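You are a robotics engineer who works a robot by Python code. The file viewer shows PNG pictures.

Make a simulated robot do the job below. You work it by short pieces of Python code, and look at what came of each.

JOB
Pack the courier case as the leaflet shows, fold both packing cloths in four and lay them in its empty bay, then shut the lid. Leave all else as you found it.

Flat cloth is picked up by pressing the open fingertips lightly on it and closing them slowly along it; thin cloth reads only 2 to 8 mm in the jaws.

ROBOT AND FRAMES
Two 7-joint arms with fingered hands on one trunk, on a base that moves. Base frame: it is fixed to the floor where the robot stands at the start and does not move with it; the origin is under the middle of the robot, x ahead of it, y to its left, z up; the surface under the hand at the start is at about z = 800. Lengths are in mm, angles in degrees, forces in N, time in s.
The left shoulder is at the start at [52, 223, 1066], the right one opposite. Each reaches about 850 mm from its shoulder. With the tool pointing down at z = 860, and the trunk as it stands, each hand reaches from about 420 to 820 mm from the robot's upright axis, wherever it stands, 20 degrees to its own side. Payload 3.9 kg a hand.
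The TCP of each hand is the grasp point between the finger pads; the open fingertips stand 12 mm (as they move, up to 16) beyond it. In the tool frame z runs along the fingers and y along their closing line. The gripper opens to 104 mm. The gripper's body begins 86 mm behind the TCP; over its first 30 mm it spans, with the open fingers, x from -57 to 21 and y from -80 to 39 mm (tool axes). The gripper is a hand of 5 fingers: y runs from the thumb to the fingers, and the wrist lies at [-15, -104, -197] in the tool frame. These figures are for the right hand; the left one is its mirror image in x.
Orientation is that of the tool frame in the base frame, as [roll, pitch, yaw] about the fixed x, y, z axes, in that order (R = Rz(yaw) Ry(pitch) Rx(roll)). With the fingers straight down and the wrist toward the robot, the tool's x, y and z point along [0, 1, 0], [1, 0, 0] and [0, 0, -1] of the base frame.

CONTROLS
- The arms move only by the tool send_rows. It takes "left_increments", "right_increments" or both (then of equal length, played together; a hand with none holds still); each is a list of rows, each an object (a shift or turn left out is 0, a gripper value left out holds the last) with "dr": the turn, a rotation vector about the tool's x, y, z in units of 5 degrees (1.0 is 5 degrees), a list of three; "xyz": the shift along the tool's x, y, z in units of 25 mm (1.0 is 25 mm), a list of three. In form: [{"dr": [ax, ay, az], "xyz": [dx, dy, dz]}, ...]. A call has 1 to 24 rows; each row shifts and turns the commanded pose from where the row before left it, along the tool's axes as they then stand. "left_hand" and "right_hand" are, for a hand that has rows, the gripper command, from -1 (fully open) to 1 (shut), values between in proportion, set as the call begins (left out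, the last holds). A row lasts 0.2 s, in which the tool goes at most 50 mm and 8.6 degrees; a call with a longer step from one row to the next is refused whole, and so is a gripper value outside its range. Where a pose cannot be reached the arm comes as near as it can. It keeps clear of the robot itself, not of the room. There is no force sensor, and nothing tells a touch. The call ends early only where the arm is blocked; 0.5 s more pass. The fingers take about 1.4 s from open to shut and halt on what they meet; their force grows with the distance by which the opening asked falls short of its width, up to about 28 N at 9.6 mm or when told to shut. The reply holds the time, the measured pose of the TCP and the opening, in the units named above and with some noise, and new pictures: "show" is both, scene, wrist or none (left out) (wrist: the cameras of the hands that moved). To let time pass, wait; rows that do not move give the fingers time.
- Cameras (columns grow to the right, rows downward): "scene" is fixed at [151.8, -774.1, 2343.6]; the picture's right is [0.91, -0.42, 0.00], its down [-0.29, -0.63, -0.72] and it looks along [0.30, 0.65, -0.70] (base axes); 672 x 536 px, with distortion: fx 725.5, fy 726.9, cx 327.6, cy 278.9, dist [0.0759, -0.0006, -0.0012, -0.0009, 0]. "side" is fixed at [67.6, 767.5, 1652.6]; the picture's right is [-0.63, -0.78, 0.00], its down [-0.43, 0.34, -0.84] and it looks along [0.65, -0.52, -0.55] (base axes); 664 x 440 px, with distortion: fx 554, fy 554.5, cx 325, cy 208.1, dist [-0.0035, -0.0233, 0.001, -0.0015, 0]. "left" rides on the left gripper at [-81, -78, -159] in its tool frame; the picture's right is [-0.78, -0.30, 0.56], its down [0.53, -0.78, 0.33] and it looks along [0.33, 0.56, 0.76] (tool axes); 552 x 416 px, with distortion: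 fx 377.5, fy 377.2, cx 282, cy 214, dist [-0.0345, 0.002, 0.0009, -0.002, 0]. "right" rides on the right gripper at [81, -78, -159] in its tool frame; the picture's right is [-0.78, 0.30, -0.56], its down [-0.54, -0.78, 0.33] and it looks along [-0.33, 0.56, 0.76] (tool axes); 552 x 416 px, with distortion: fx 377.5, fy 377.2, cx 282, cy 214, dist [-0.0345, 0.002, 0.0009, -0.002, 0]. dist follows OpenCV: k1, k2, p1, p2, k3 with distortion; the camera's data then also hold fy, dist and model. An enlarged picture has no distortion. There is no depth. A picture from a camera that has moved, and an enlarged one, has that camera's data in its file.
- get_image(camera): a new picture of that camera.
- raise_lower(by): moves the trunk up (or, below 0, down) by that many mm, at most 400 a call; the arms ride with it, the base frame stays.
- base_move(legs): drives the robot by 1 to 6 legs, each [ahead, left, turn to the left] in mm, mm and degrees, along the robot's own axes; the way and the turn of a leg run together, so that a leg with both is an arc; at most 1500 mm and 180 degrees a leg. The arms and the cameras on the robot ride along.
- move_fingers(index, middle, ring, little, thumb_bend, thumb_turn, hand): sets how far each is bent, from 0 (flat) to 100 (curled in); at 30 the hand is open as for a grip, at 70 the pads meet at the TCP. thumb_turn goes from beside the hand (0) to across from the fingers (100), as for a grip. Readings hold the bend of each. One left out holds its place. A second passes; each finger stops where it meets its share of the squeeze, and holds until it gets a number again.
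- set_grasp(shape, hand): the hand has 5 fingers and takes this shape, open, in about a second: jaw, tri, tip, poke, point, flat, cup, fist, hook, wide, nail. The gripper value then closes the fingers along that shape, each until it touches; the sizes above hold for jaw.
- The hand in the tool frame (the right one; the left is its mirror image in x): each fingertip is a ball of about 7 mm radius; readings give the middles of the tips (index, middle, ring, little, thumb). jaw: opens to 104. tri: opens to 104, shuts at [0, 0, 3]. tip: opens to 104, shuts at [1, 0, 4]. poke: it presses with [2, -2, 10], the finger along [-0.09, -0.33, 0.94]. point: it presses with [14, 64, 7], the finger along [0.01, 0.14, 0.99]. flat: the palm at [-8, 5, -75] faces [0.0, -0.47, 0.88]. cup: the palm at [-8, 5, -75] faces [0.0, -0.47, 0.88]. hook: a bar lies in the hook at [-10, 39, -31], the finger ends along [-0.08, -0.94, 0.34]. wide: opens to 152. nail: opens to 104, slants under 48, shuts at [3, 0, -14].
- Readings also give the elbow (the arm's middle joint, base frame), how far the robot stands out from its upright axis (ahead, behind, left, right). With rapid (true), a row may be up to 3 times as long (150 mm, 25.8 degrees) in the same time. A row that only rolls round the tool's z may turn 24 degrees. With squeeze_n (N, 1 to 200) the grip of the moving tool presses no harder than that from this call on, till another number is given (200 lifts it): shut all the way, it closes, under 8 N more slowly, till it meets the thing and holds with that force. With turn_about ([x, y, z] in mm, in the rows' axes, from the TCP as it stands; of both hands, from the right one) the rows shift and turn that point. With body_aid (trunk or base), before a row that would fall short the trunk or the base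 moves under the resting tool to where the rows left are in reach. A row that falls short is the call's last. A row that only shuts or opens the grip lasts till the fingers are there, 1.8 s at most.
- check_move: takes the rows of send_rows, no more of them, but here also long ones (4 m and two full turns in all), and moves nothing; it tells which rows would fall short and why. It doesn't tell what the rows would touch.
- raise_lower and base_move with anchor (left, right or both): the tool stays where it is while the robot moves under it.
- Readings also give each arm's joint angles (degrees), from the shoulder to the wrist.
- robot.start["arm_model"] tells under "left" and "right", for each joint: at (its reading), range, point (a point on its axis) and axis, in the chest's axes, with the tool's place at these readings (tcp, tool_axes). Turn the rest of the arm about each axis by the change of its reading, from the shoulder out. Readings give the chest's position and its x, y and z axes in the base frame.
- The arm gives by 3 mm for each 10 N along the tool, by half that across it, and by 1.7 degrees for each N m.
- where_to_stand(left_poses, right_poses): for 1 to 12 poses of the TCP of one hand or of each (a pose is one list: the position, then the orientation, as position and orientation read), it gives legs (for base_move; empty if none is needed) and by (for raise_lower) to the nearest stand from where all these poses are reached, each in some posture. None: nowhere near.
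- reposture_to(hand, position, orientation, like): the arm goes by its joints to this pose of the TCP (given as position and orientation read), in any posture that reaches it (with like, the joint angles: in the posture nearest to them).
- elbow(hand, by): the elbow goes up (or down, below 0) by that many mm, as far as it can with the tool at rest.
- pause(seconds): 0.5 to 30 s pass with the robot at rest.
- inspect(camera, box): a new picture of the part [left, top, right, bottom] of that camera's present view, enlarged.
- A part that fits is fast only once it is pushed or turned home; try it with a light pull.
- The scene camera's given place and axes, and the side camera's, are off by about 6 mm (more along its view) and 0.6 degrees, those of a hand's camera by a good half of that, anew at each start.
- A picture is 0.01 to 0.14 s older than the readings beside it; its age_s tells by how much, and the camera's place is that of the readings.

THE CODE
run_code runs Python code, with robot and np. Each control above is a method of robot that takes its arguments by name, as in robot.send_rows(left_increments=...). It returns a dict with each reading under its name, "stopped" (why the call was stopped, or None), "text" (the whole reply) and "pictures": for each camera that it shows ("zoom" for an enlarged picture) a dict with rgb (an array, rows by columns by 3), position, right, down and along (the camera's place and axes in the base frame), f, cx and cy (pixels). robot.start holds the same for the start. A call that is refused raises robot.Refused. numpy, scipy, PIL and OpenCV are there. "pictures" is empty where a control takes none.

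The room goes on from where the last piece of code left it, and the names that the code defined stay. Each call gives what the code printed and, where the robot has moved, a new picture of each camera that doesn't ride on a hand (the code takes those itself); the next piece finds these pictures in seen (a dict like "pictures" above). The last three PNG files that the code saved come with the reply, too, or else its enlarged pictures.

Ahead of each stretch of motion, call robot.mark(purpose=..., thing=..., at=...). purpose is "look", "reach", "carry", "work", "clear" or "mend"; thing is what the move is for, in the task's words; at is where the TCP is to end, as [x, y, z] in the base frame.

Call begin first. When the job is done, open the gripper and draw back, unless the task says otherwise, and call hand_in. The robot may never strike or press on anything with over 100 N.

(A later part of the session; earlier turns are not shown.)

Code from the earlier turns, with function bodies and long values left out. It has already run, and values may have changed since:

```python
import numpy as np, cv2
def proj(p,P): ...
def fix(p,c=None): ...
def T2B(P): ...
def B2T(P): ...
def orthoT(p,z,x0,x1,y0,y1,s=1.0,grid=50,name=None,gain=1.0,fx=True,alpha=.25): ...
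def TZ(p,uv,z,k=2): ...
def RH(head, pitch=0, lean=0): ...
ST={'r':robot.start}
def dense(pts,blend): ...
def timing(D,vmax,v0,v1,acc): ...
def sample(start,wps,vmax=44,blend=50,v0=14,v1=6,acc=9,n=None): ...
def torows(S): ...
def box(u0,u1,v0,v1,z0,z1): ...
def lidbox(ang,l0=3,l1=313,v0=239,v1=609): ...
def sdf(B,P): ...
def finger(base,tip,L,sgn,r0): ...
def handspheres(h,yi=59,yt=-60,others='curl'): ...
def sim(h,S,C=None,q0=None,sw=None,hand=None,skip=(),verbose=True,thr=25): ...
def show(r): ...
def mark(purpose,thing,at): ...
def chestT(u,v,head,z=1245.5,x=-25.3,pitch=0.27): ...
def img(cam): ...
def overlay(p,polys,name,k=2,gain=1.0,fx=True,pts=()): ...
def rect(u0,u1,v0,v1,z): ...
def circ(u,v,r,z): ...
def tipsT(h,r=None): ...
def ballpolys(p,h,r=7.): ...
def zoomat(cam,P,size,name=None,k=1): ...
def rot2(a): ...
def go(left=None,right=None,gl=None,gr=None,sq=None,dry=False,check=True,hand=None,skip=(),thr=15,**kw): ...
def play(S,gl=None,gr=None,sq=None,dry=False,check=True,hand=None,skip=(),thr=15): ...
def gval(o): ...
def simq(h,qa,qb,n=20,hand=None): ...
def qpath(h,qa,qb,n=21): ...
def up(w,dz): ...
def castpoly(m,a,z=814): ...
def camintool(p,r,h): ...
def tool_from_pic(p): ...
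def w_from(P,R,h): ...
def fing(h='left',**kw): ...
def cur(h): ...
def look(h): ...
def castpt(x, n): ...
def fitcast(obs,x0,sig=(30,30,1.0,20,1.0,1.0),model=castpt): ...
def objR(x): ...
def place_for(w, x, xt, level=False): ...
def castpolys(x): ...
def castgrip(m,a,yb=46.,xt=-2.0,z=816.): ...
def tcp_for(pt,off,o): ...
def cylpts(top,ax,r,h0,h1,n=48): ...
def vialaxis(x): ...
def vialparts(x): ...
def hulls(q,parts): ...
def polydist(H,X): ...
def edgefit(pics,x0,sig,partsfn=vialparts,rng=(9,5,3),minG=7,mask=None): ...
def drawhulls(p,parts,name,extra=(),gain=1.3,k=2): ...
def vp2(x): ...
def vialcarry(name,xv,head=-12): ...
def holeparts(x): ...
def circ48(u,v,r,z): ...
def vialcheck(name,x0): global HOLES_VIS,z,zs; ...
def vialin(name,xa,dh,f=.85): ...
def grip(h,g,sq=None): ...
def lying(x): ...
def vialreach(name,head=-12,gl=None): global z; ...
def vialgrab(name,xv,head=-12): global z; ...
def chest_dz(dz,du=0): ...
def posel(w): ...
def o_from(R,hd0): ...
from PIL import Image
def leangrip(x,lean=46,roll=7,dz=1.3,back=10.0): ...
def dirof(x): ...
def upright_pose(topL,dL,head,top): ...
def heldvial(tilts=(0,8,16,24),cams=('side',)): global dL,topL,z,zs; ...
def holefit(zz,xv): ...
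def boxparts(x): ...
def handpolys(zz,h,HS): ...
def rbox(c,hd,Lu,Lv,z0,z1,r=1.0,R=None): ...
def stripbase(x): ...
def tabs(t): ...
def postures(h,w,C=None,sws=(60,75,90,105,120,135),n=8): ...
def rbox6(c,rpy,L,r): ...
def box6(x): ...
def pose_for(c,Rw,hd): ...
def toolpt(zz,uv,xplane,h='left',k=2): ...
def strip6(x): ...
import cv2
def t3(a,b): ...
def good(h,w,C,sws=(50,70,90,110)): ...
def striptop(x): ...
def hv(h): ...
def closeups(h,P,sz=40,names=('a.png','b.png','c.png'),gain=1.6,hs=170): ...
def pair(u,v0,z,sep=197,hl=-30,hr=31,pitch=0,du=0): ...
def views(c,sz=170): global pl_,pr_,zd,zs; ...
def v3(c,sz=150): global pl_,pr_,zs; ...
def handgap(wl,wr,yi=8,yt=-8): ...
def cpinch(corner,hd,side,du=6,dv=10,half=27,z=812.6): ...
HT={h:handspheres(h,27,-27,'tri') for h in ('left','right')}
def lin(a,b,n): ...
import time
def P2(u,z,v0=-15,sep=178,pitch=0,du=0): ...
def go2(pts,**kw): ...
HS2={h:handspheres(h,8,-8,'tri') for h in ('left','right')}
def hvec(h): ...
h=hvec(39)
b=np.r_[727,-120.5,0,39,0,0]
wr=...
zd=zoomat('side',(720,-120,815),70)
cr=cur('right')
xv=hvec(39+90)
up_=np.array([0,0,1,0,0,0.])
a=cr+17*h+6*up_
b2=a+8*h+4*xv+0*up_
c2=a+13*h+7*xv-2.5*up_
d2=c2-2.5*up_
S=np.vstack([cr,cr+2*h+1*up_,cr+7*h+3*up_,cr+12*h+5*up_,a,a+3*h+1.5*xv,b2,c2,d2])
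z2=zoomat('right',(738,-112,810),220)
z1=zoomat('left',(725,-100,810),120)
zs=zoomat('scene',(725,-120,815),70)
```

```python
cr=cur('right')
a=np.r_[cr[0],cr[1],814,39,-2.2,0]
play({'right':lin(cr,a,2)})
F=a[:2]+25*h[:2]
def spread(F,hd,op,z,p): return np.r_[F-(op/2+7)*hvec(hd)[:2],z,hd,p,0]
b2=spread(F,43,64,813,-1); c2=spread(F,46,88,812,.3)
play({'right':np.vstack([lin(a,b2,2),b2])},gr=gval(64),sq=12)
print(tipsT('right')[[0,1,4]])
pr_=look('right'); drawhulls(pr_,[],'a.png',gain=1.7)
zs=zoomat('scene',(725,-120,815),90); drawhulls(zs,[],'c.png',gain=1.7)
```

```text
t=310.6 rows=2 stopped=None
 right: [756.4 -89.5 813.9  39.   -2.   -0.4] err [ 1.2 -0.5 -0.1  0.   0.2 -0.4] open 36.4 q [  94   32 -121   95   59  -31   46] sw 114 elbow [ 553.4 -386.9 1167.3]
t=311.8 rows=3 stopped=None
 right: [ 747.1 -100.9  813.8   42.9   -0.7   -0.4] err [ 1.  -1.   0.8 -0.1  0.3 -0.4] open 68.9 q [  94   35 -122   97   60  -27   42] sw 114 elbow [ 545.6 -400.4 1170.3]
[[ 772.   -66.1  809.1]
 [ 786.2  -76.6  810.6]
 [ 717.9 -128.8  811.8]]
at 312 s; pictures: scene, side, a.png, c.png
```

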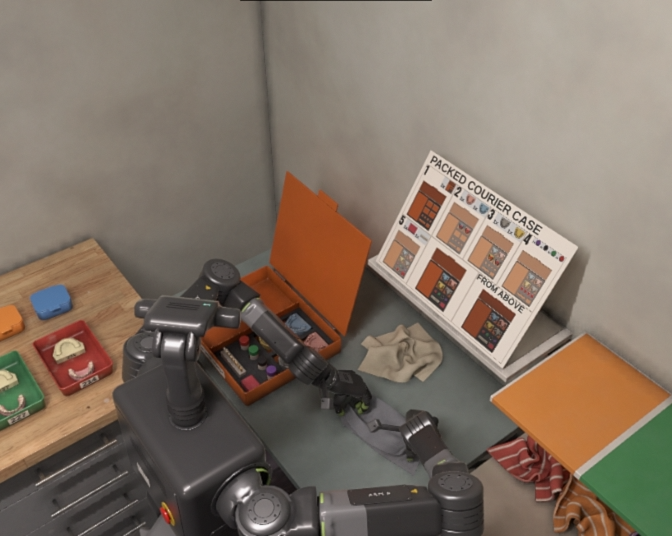

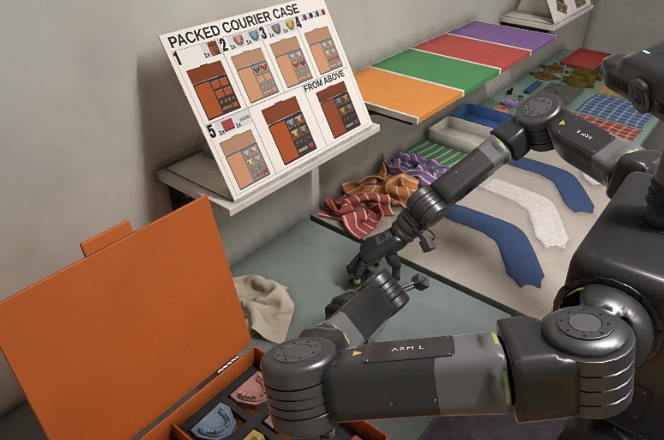

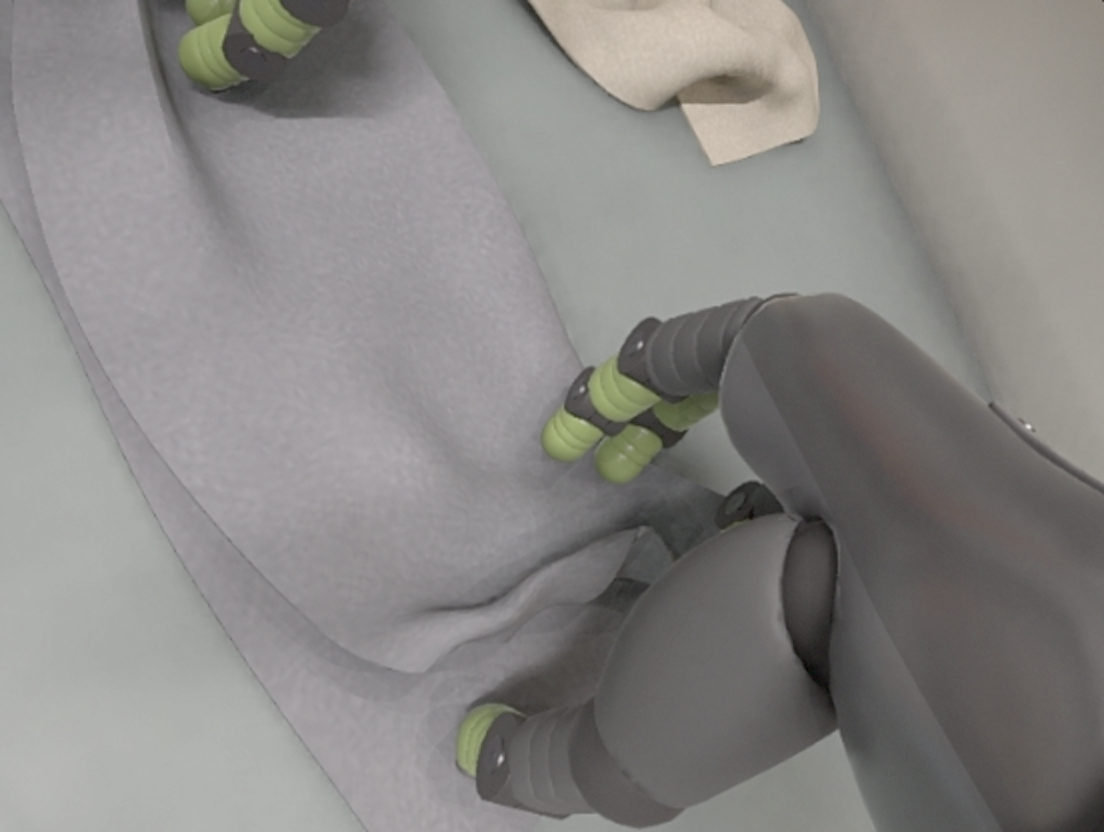

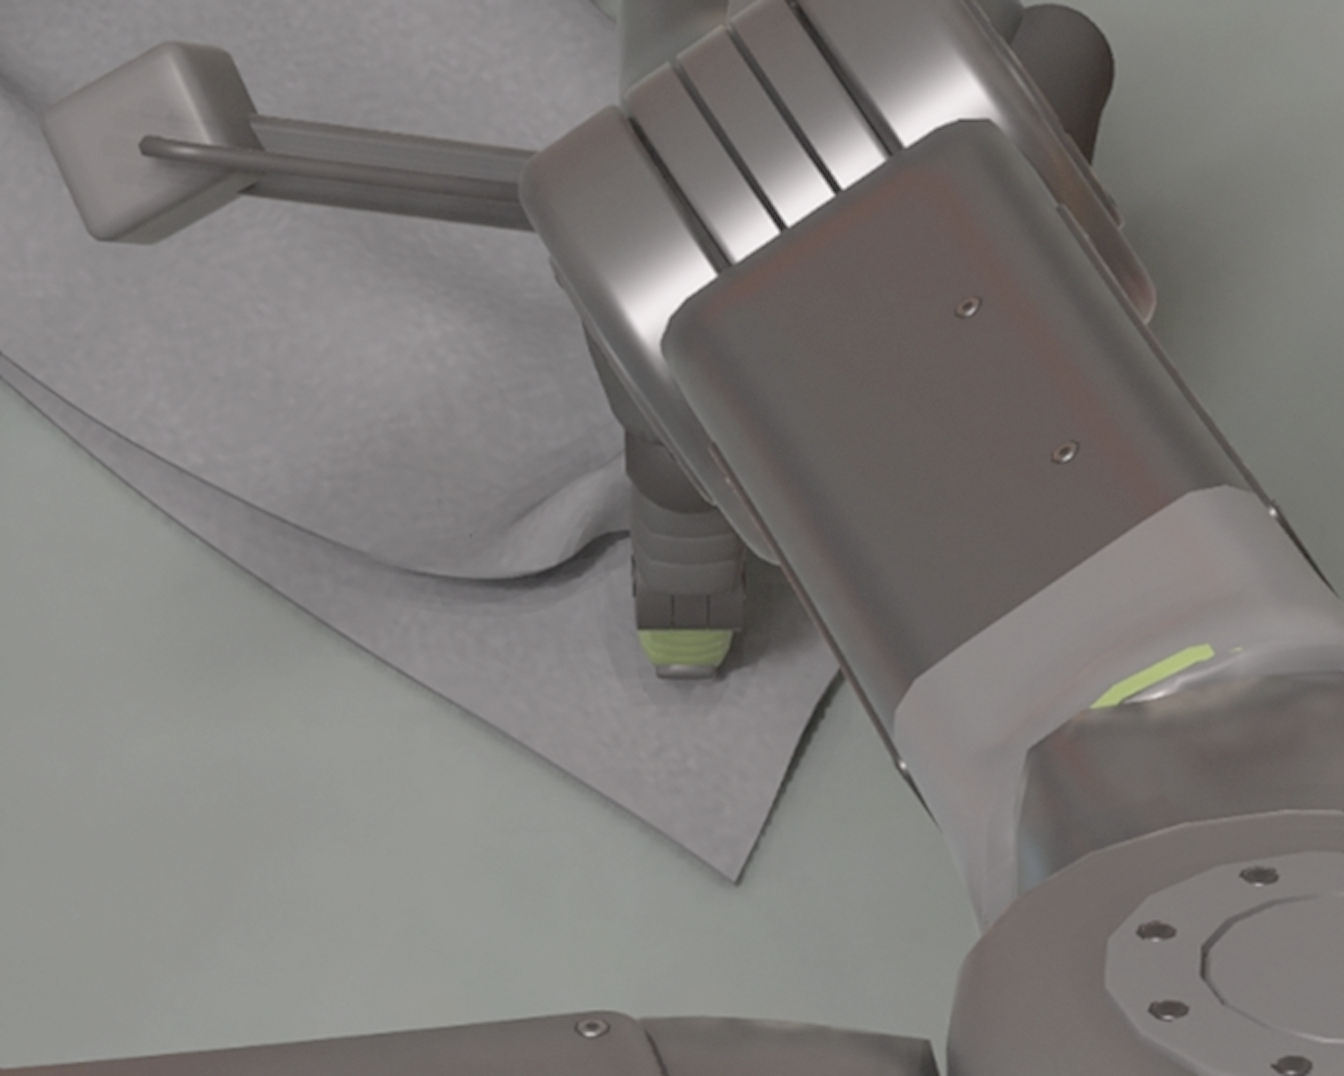

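```python
z2=zoomat('right',(742,-105,810),190); drawhulls(z2,[],'a.png',gain=1.8)
z1=zoomat('left',(735,-100,810),120); drawhulls(z1,[],'b.png',gain=1.8)
pl_=look('left'); zs=zoomat('scene',(720,-25,810),170)
o1=orthoT(zs,803,640,830,-180,120,s=2.7,grid=20,gain=1.5); o2=orthoT(pr_,805,640,830,-180,120,s=2.7,grid=20,gain=1.5)
Image.fromarray(np.hstack([o1,o2])).save('c.png')
```

```text
at 312 s; pictures: a.png, b.png, c.png
```

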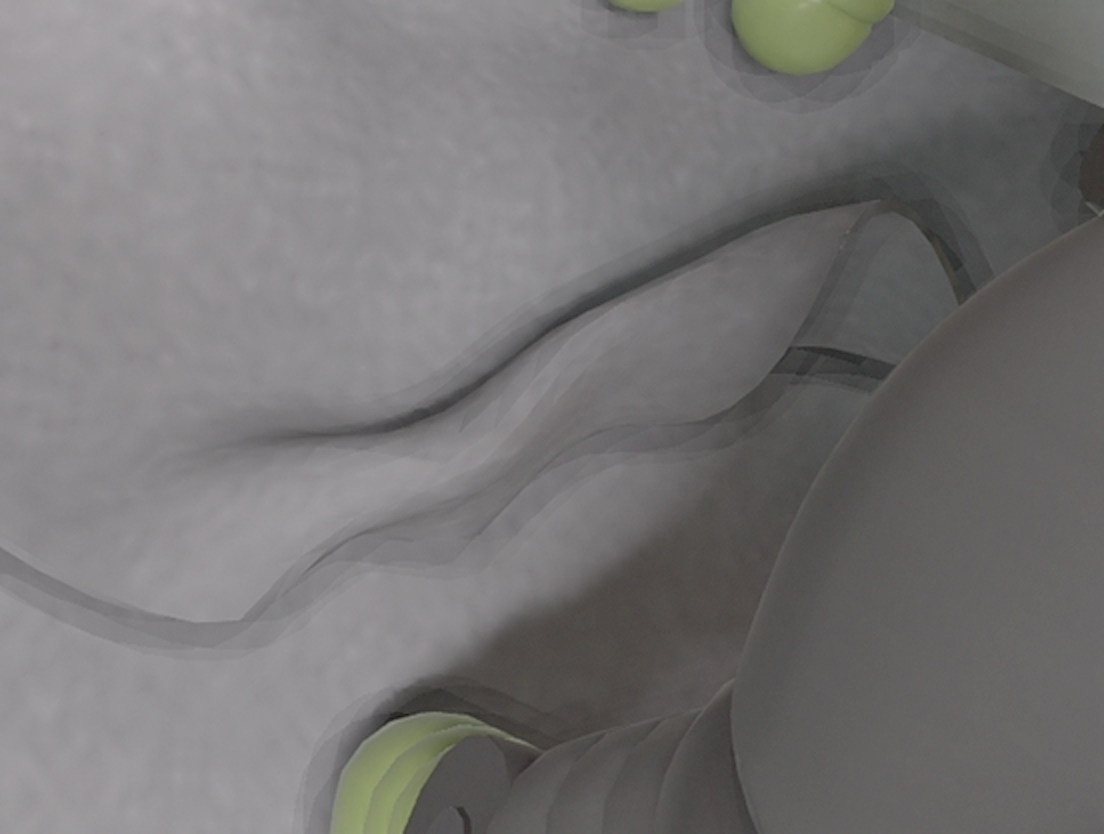

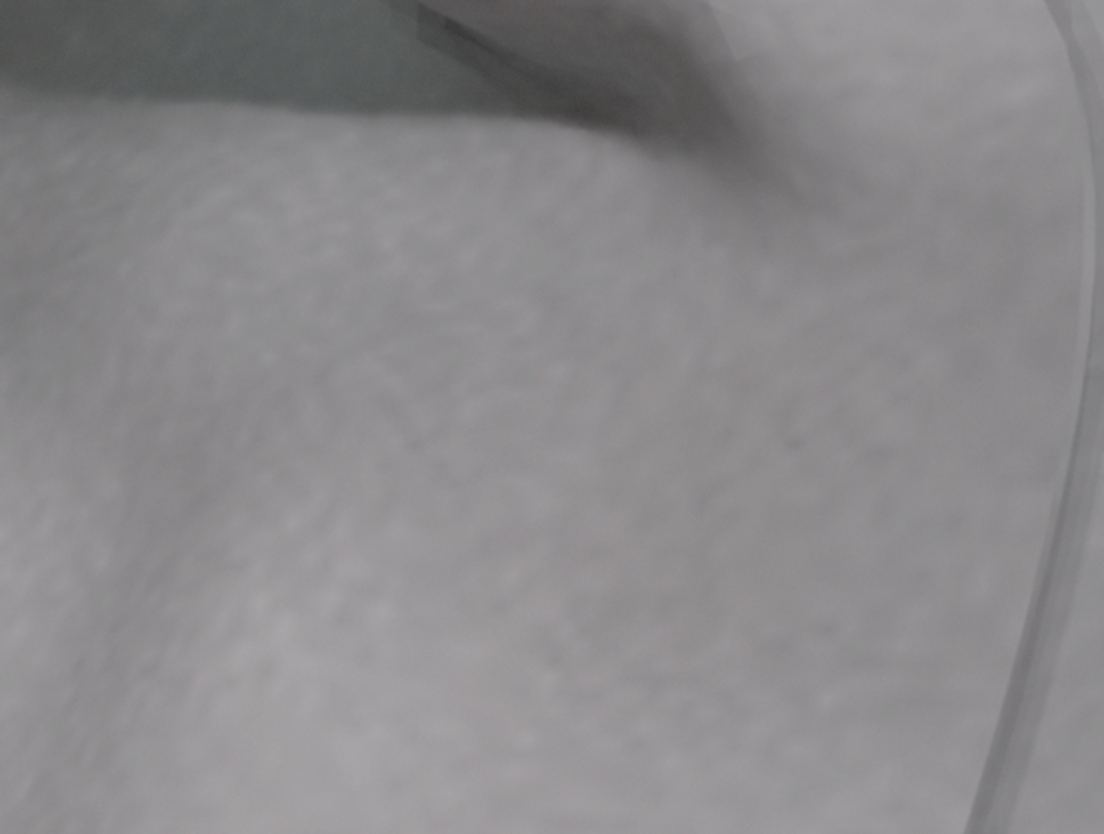

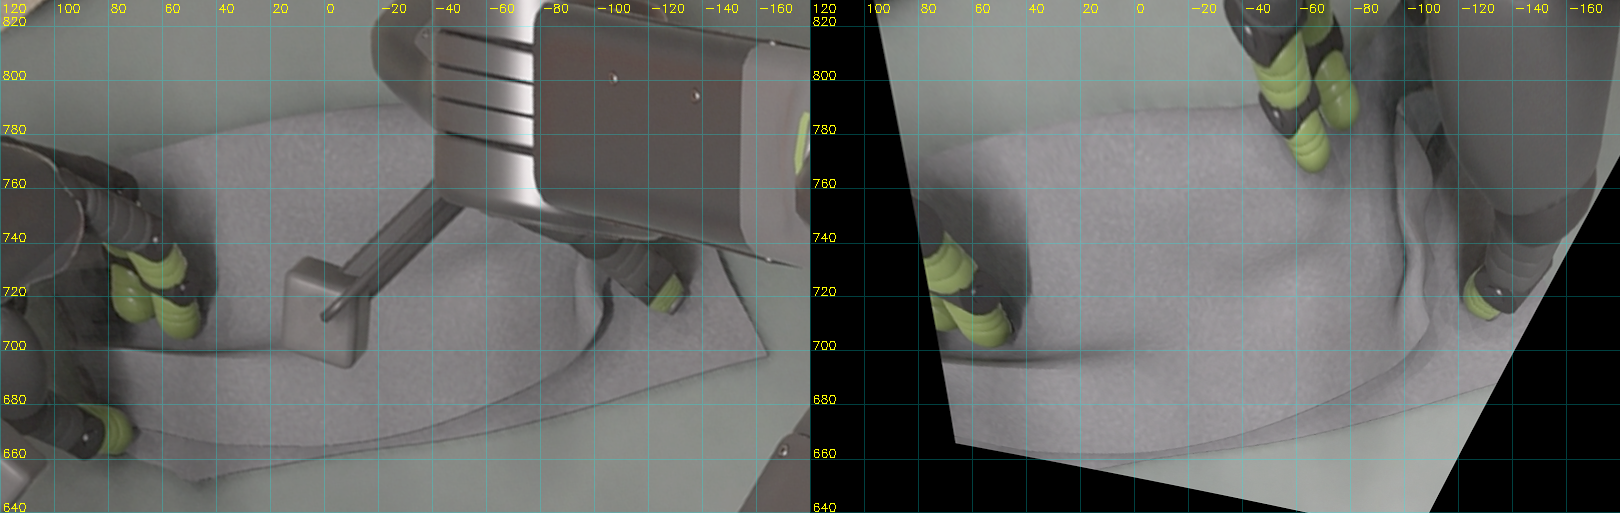

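```python
for uv in [(245,618),(350,535),(470,520),(580,440),(720,415),(790,350),(893,365)]: print('edge',uv,TZ(z2,uv,806),TZ(z2,uv,810))
for uv in [(420,415),(550,330),(760,225),(880,200),(960,300)]: print('crest',uv,TZ(z2,uv,808),TZ(z2,uv,814))
print(B2T(fix(z2)['position']), cur('right'))
zd=zoomat('side',(740,-105,810),60); drawhulls(zd,[],'a.png',gain=1.8)
orthoT(z2,807,690,810,-150,-60,s=8,grid=10,gain=1.8,name='b.png');
```

```text
edge (245, 618) [ 711.2 -109.6  806. ] [ 709.5 -109.2  810. ]
edge (350, 535) [ 722.2 -107.1  806. ] [ 720.1 -106.7  810. ]
edge (470, 520) [ 733.2 -110.1  806. ] [ 730.9 -109.6  810. ]
edge (580, 440) [ 746.4 -107.8  806. ] [ 743.8 -107.4  810. ]
edge (720, 415) [ 761.9 -111.   806. ] [ 758.9 -110.5  810. ]
edge (790, 350) [ 772.6 -108.2  806. ] [ 769.3 -107.8  810. ]
edge (893, 365) [ 784.2 -113.8  806. ] [ 780.7 -113.2  810. ]
crest (420, 415) [ 730.9 -100.2  808. ] [727.5 -99.9 814. ]
crest (550, 330) [746.1 -97.7 808. ] [742.2 -97.5 814. ]
crest (760, 225) [773. -96. 808.] [768.1 -95.9 814. ]
crest (880, 200) [788.9 -98.2 808. ] [783.4 -98.  814. ]
crest (960, 300) [ 794.2 -110.6  808. ] [ 788.5 -109.9  814. ]
[637.5 -92.3 972.6] [ 746.9 -101.9  813.4   43.1   -0.6   -0.3]
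at 312 s; pictures: a.png, b.png
```

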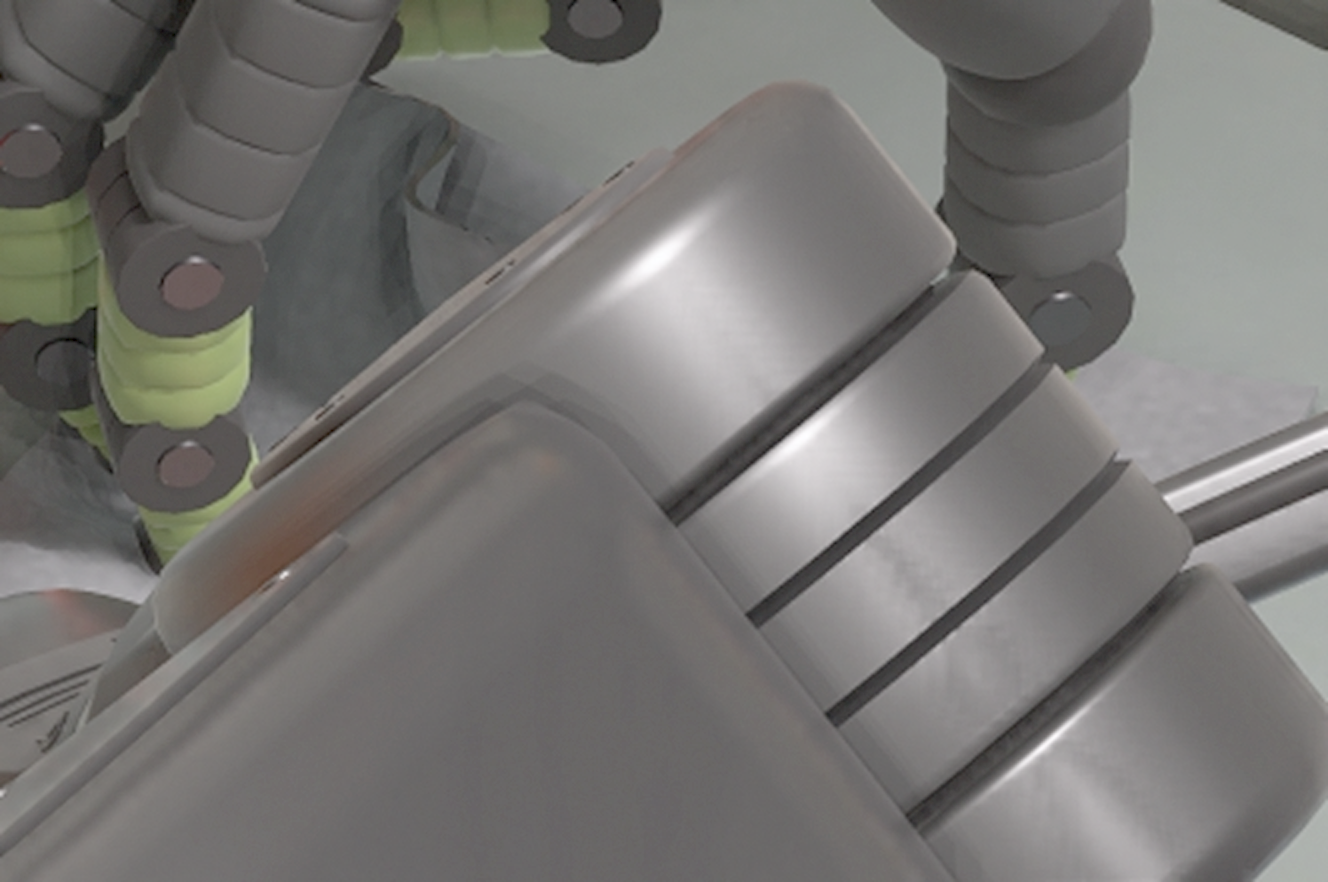

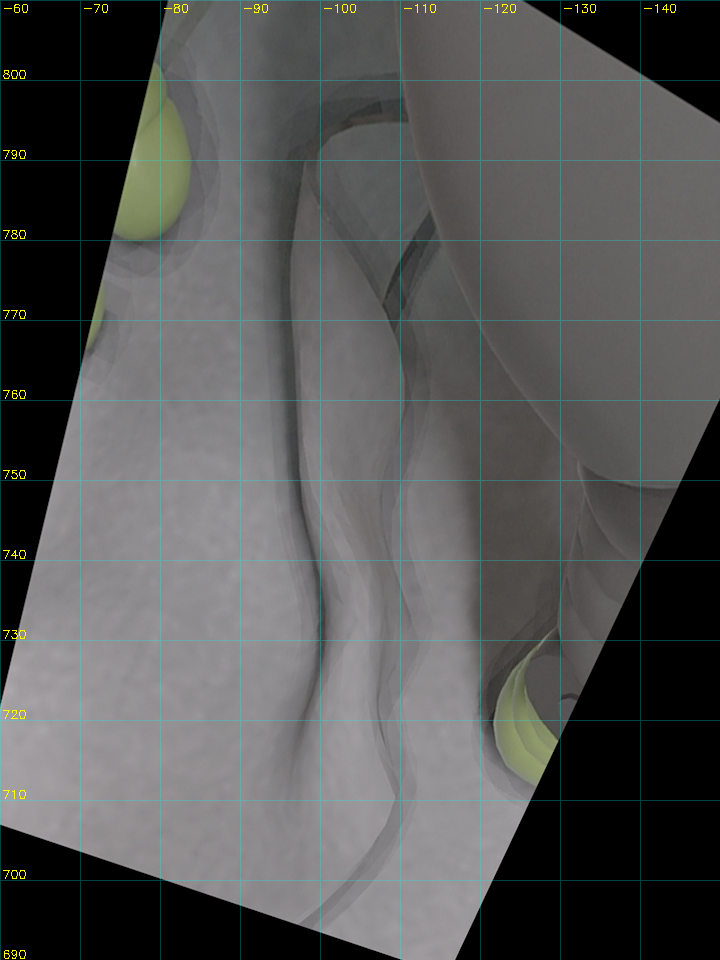

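```python
cl,cr=cur('left'),cur('right'); print(cl,cr)
def thumb_at(P,hd,p,op,h='right'): return tcp_for(P,[0,-(op/2+7.5),2.8],[hd,p,0])
w1=thumb_at([722,-126,826],46,5,50); w2=thumb_at([743,-107,825],48,7,50); w3=thumb_at([744,-104.5,807.5],48,7,50)
wl=[cl+[0,0,-2.5,0,0,0]]
print(w1,w2,w3,handgap(wl[0],w3,32,-32))
go(right=[w1,w2,w3],dry=True,hand=HT,skip=('table',))
go(left=wl,right=[w1,w2,w3],gr=gval(50),vmax=16,v0=10,v1=4,acc=5,blend=8)
print(tipsT('left')[[0,1,4]],tipsT('right')[[0,1,4]])
z2=zoomat('right',(742,-105,810),220); drawhulls(z2,[],'a.png',gain=1.8)
```

```text
[689.4  65.2 813.8 -20.9  -0.2   0.2] [ 746.9 -101.9  813.4   43.1   -0.6   -0.3]
[ 744.3 -102.9  831.6   46.     5.     0. ] [764.4 -83.3 831.7  48.    7.    0. ] [765.4 -80.8 814.2  48.    7.    0. ] (74.2, 'cam', 'cam')
right n=4 margin(24, 'j3', 1) fails[] q_end [  92   34 -122   94   55  -17   40] {}
every row is in reach
right fingertips at the last pose, as now bent (base frame): [[778.0, 121.0, 813.0], [795.0, 115.0, 813.0], [780.0, 57.0, 866.0], [789.0, 50.0, 872.0], [745.0, 47.0, 804.0]]
t=313.7 rows=6 stopped=None
 left: [688.   65.7 813.5 -20.9  -0.2   0.2] err [-1.4  0.5  2.2 -0.  -0.   0. ] open 32.4 q [  78   37 -104  113   33  -60   74] sw 95 elbow [ 529.2  398.2 1098. ]
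 right: [764.7 -78.3 815.8  47.8   6.5   0.1] err [-0.6  2.5  1.6 -0.2 -0.5  0.1] open 49.7 q [  92   34 -121   94   58  -19   38] sw 113 elbow [ 545.2 -395.9 1161.4]
[[706.2  49.  809.2]
 [712.9  65.9 810. ]
 [665.6  74.  810.5]] [[ 779.3  -48.8  815.8]
 [ 792.5  -61.   815.9]
 [ 742.7 -102.8  810. ]]
at 314 s; pictures: scene, side, a.png
```

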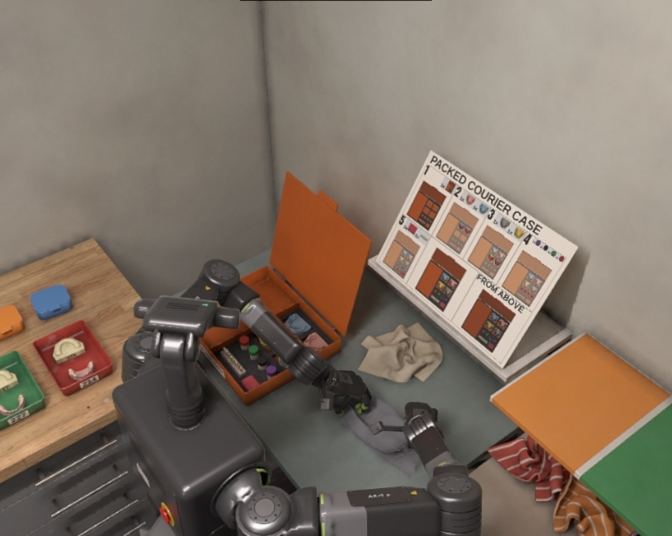

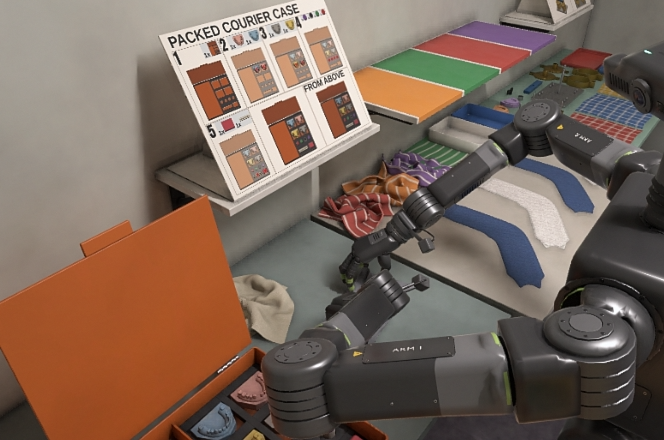

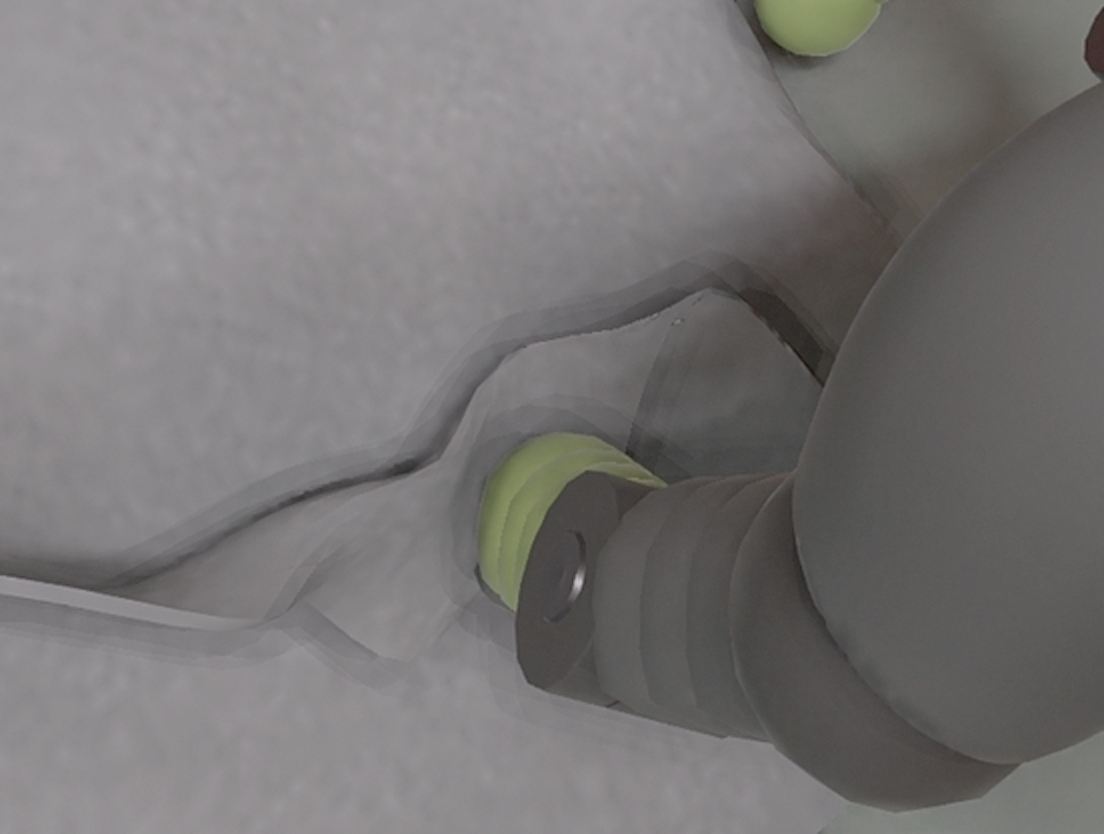

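```python
def dots(p,Ps,name,gain=1.8):
    im=cv2.resize((255*(p['rgb']/255.)**(1/gain)).astype(np.uint8),None,fx=2,fy=2,interpolation=cv2.INTER_CUBIC)
    for P in Ps:
        uv=proj(fix(p),T2B(np.array(P,float))); cv2.circle(im,(int(uv[0]*2+.5),int(uv[1]*2+.5)),5,(255,0,0),-1)
    Image.fromarray(im).save(name)
t=tipsT('right')[4]
dots(z2,[t,[t[0],t[1],804]],'a.png')
for uv in [(400,665),(470,600),(630,455),(690,300),(520,345),(430,460),(295,610)]: print(uv,TZ(z2,uv,805))
```

```text
(400, 665) [ 726.1 -109.7  805. ]
(470, 600) [ 734.6 -107.2  805. ]
(630, 455) [ 756.5 -100.9  805. ]
(690, 300) [770.2 -88.7 805. ]
(520, 345) [748.3 -87.2 805. ]
(430, 460) [735.  -94.4 805. ]
(295, 610) [ 718.3 -101.9  805. ]
at 314 s; pictures: a.png
```

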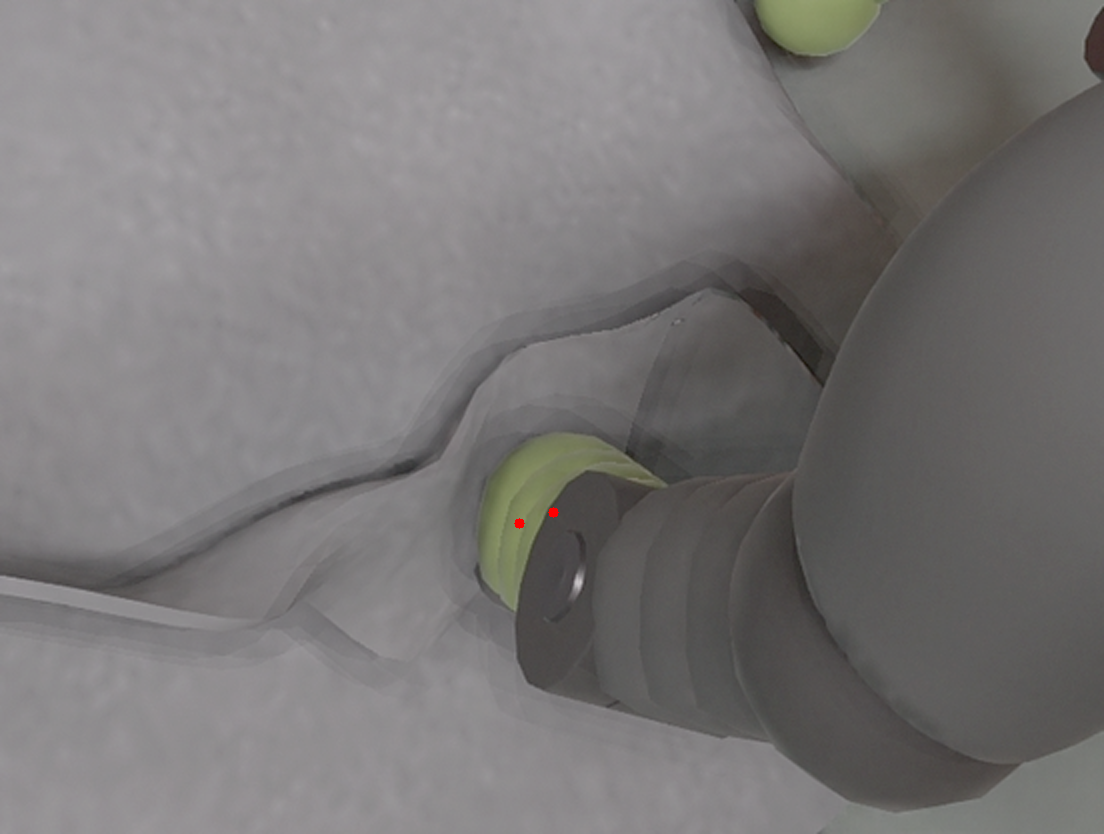

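```python
cr=cur('right')
go(right=[cr+[-9,-16,0,-2,0,0]],vmax=7,v0=4,v1=3,acc=3)
print(tipsT('left')[[0,1,4]],tipsT('right')[[0,1,4]])
z2=zoomat('right',(738,-112,810),260); drawhulls(z2,[],'a.png',gain=1.8)
zs=zoomat('scene',(720,-25,810),170); drawhulls(zs,[],'b.png',gain=1.6)
```

```text
t=315.0 rows=4 stopped=None
 right: [757.9 -91.4 816.9  46.2   6.7   0.3] err [2.1 2.9 1.1 0.4 0.2 0.2] open 48.2 q [  90   38 -118   97   54  -20   40] sw 110 elbow [ 535.3 -416.2 1150.6]
[[706.6  49.1 809.3]
 [713.3  66.  810.1]
 [666.   74.2 810.6]] [[ 773.2  -62.3  817. ]
 [ 786.2  -74.9  817.1]
 [ 736.6 -111.3  810.3]]
at 315 s; pictures: scene, side, a.png, b.png
```

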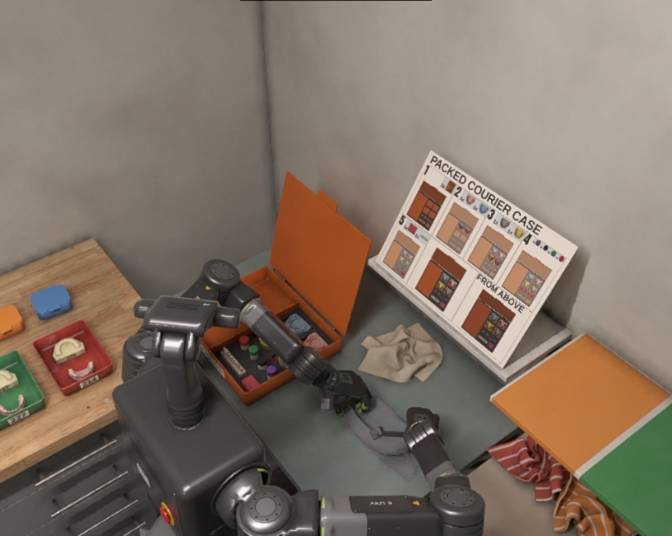

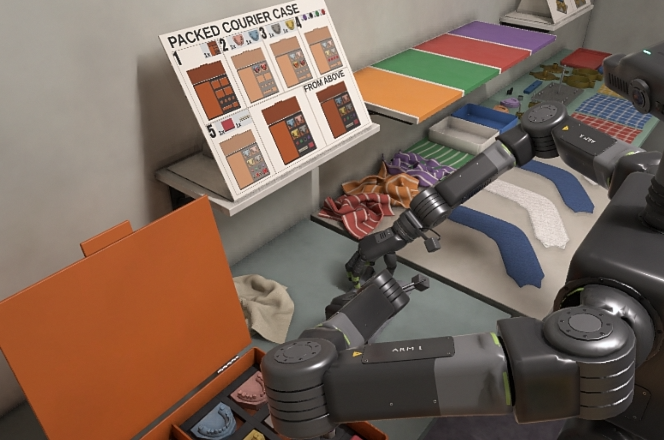

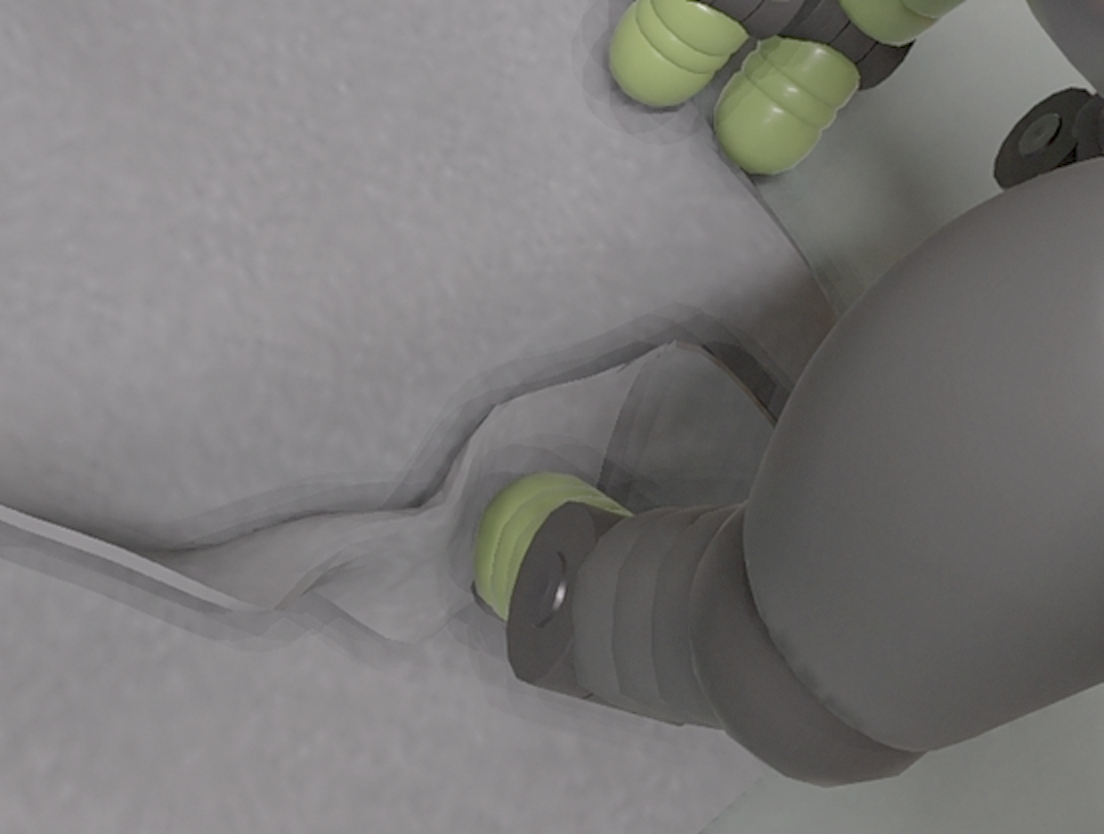

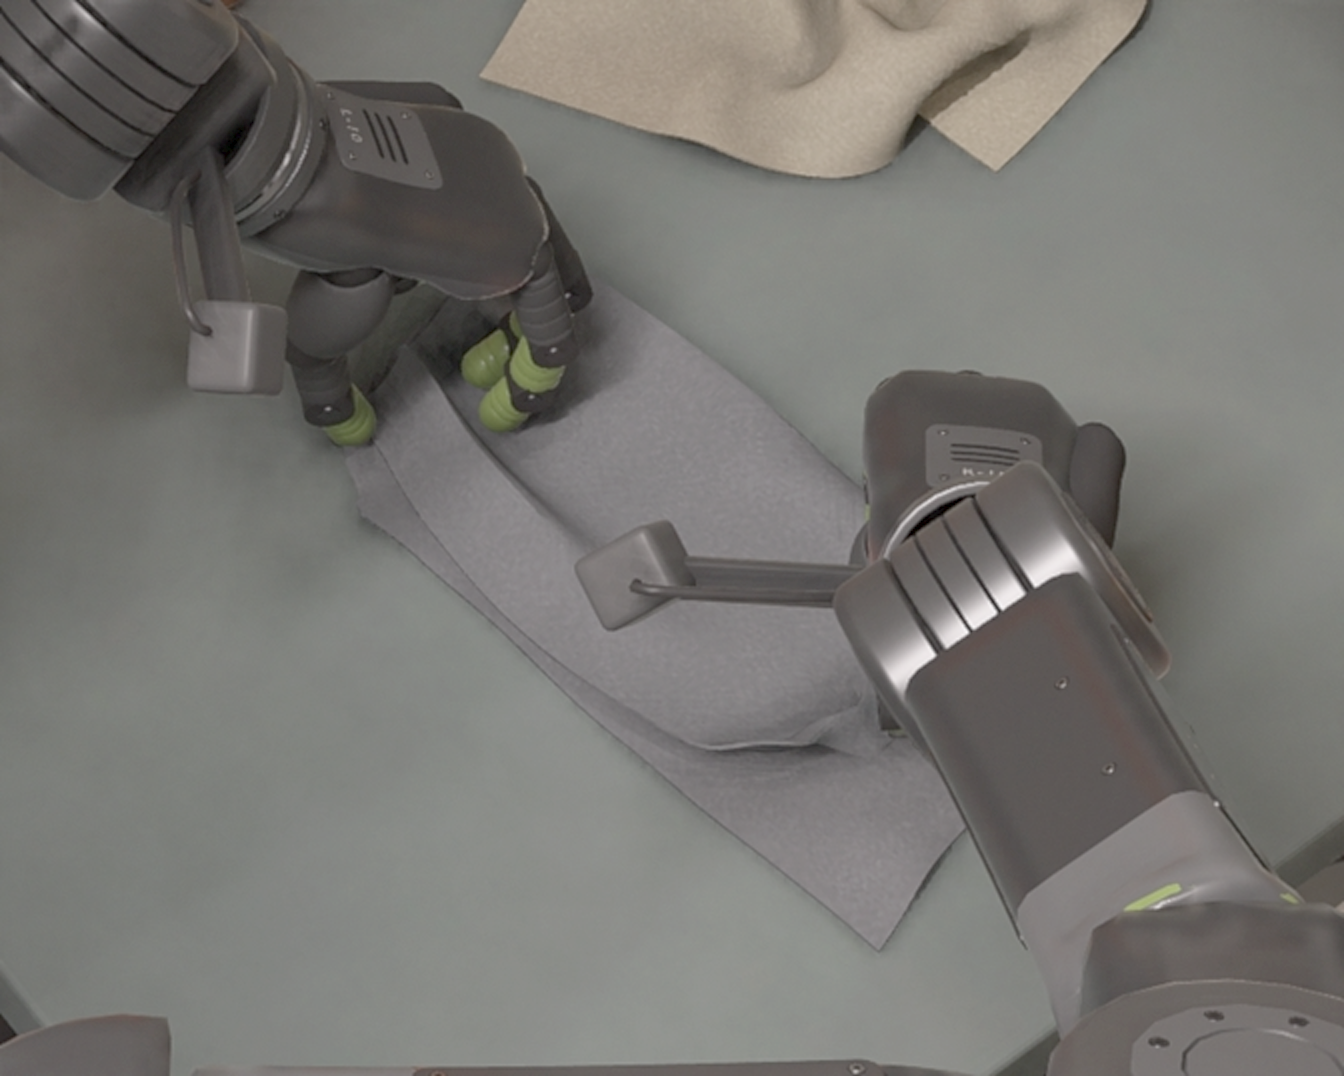

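```python
cr=cur('right')
go(right=[cr+[-9,-18,0,-2,0,0]],vmax=7,v0=4,v1=3,acc=3)
print(tipsT('left')[[0,1,4]],tipsT('right')[[0,1,4]])
z2=zoomat('right',(732,-122,810),280); drawhulls(z2,[],'a.png',gain=1.8)
zs=zoomat('scene',(720,-25,810),170); drawhulls(zs,[],'b.png',gain=1.6)
```

```text
t=316.5 rows=4 stopped=None
 right: [ 747.6 -109.1  817.5   43.9    6.8    0.6] err [-1.3  0.3  0.6 -0.3  0.1  0.3] open 51.2 q [  89   41 -117  100   50  -22   43] sw 109 elbow [ 524.2 -433.  1146.2]
[[706.8  49.5 809.8]
 [713.5  66.4 810.6]
 [666.2  74.6 811. ]] [[ 764.1  -80.7  817.7]
 [ 776.5  -93.8  817.7]
 [ 722.  -131.8  810.7]]
at 316 s; pictures: scene, side, a.png, b.png
```

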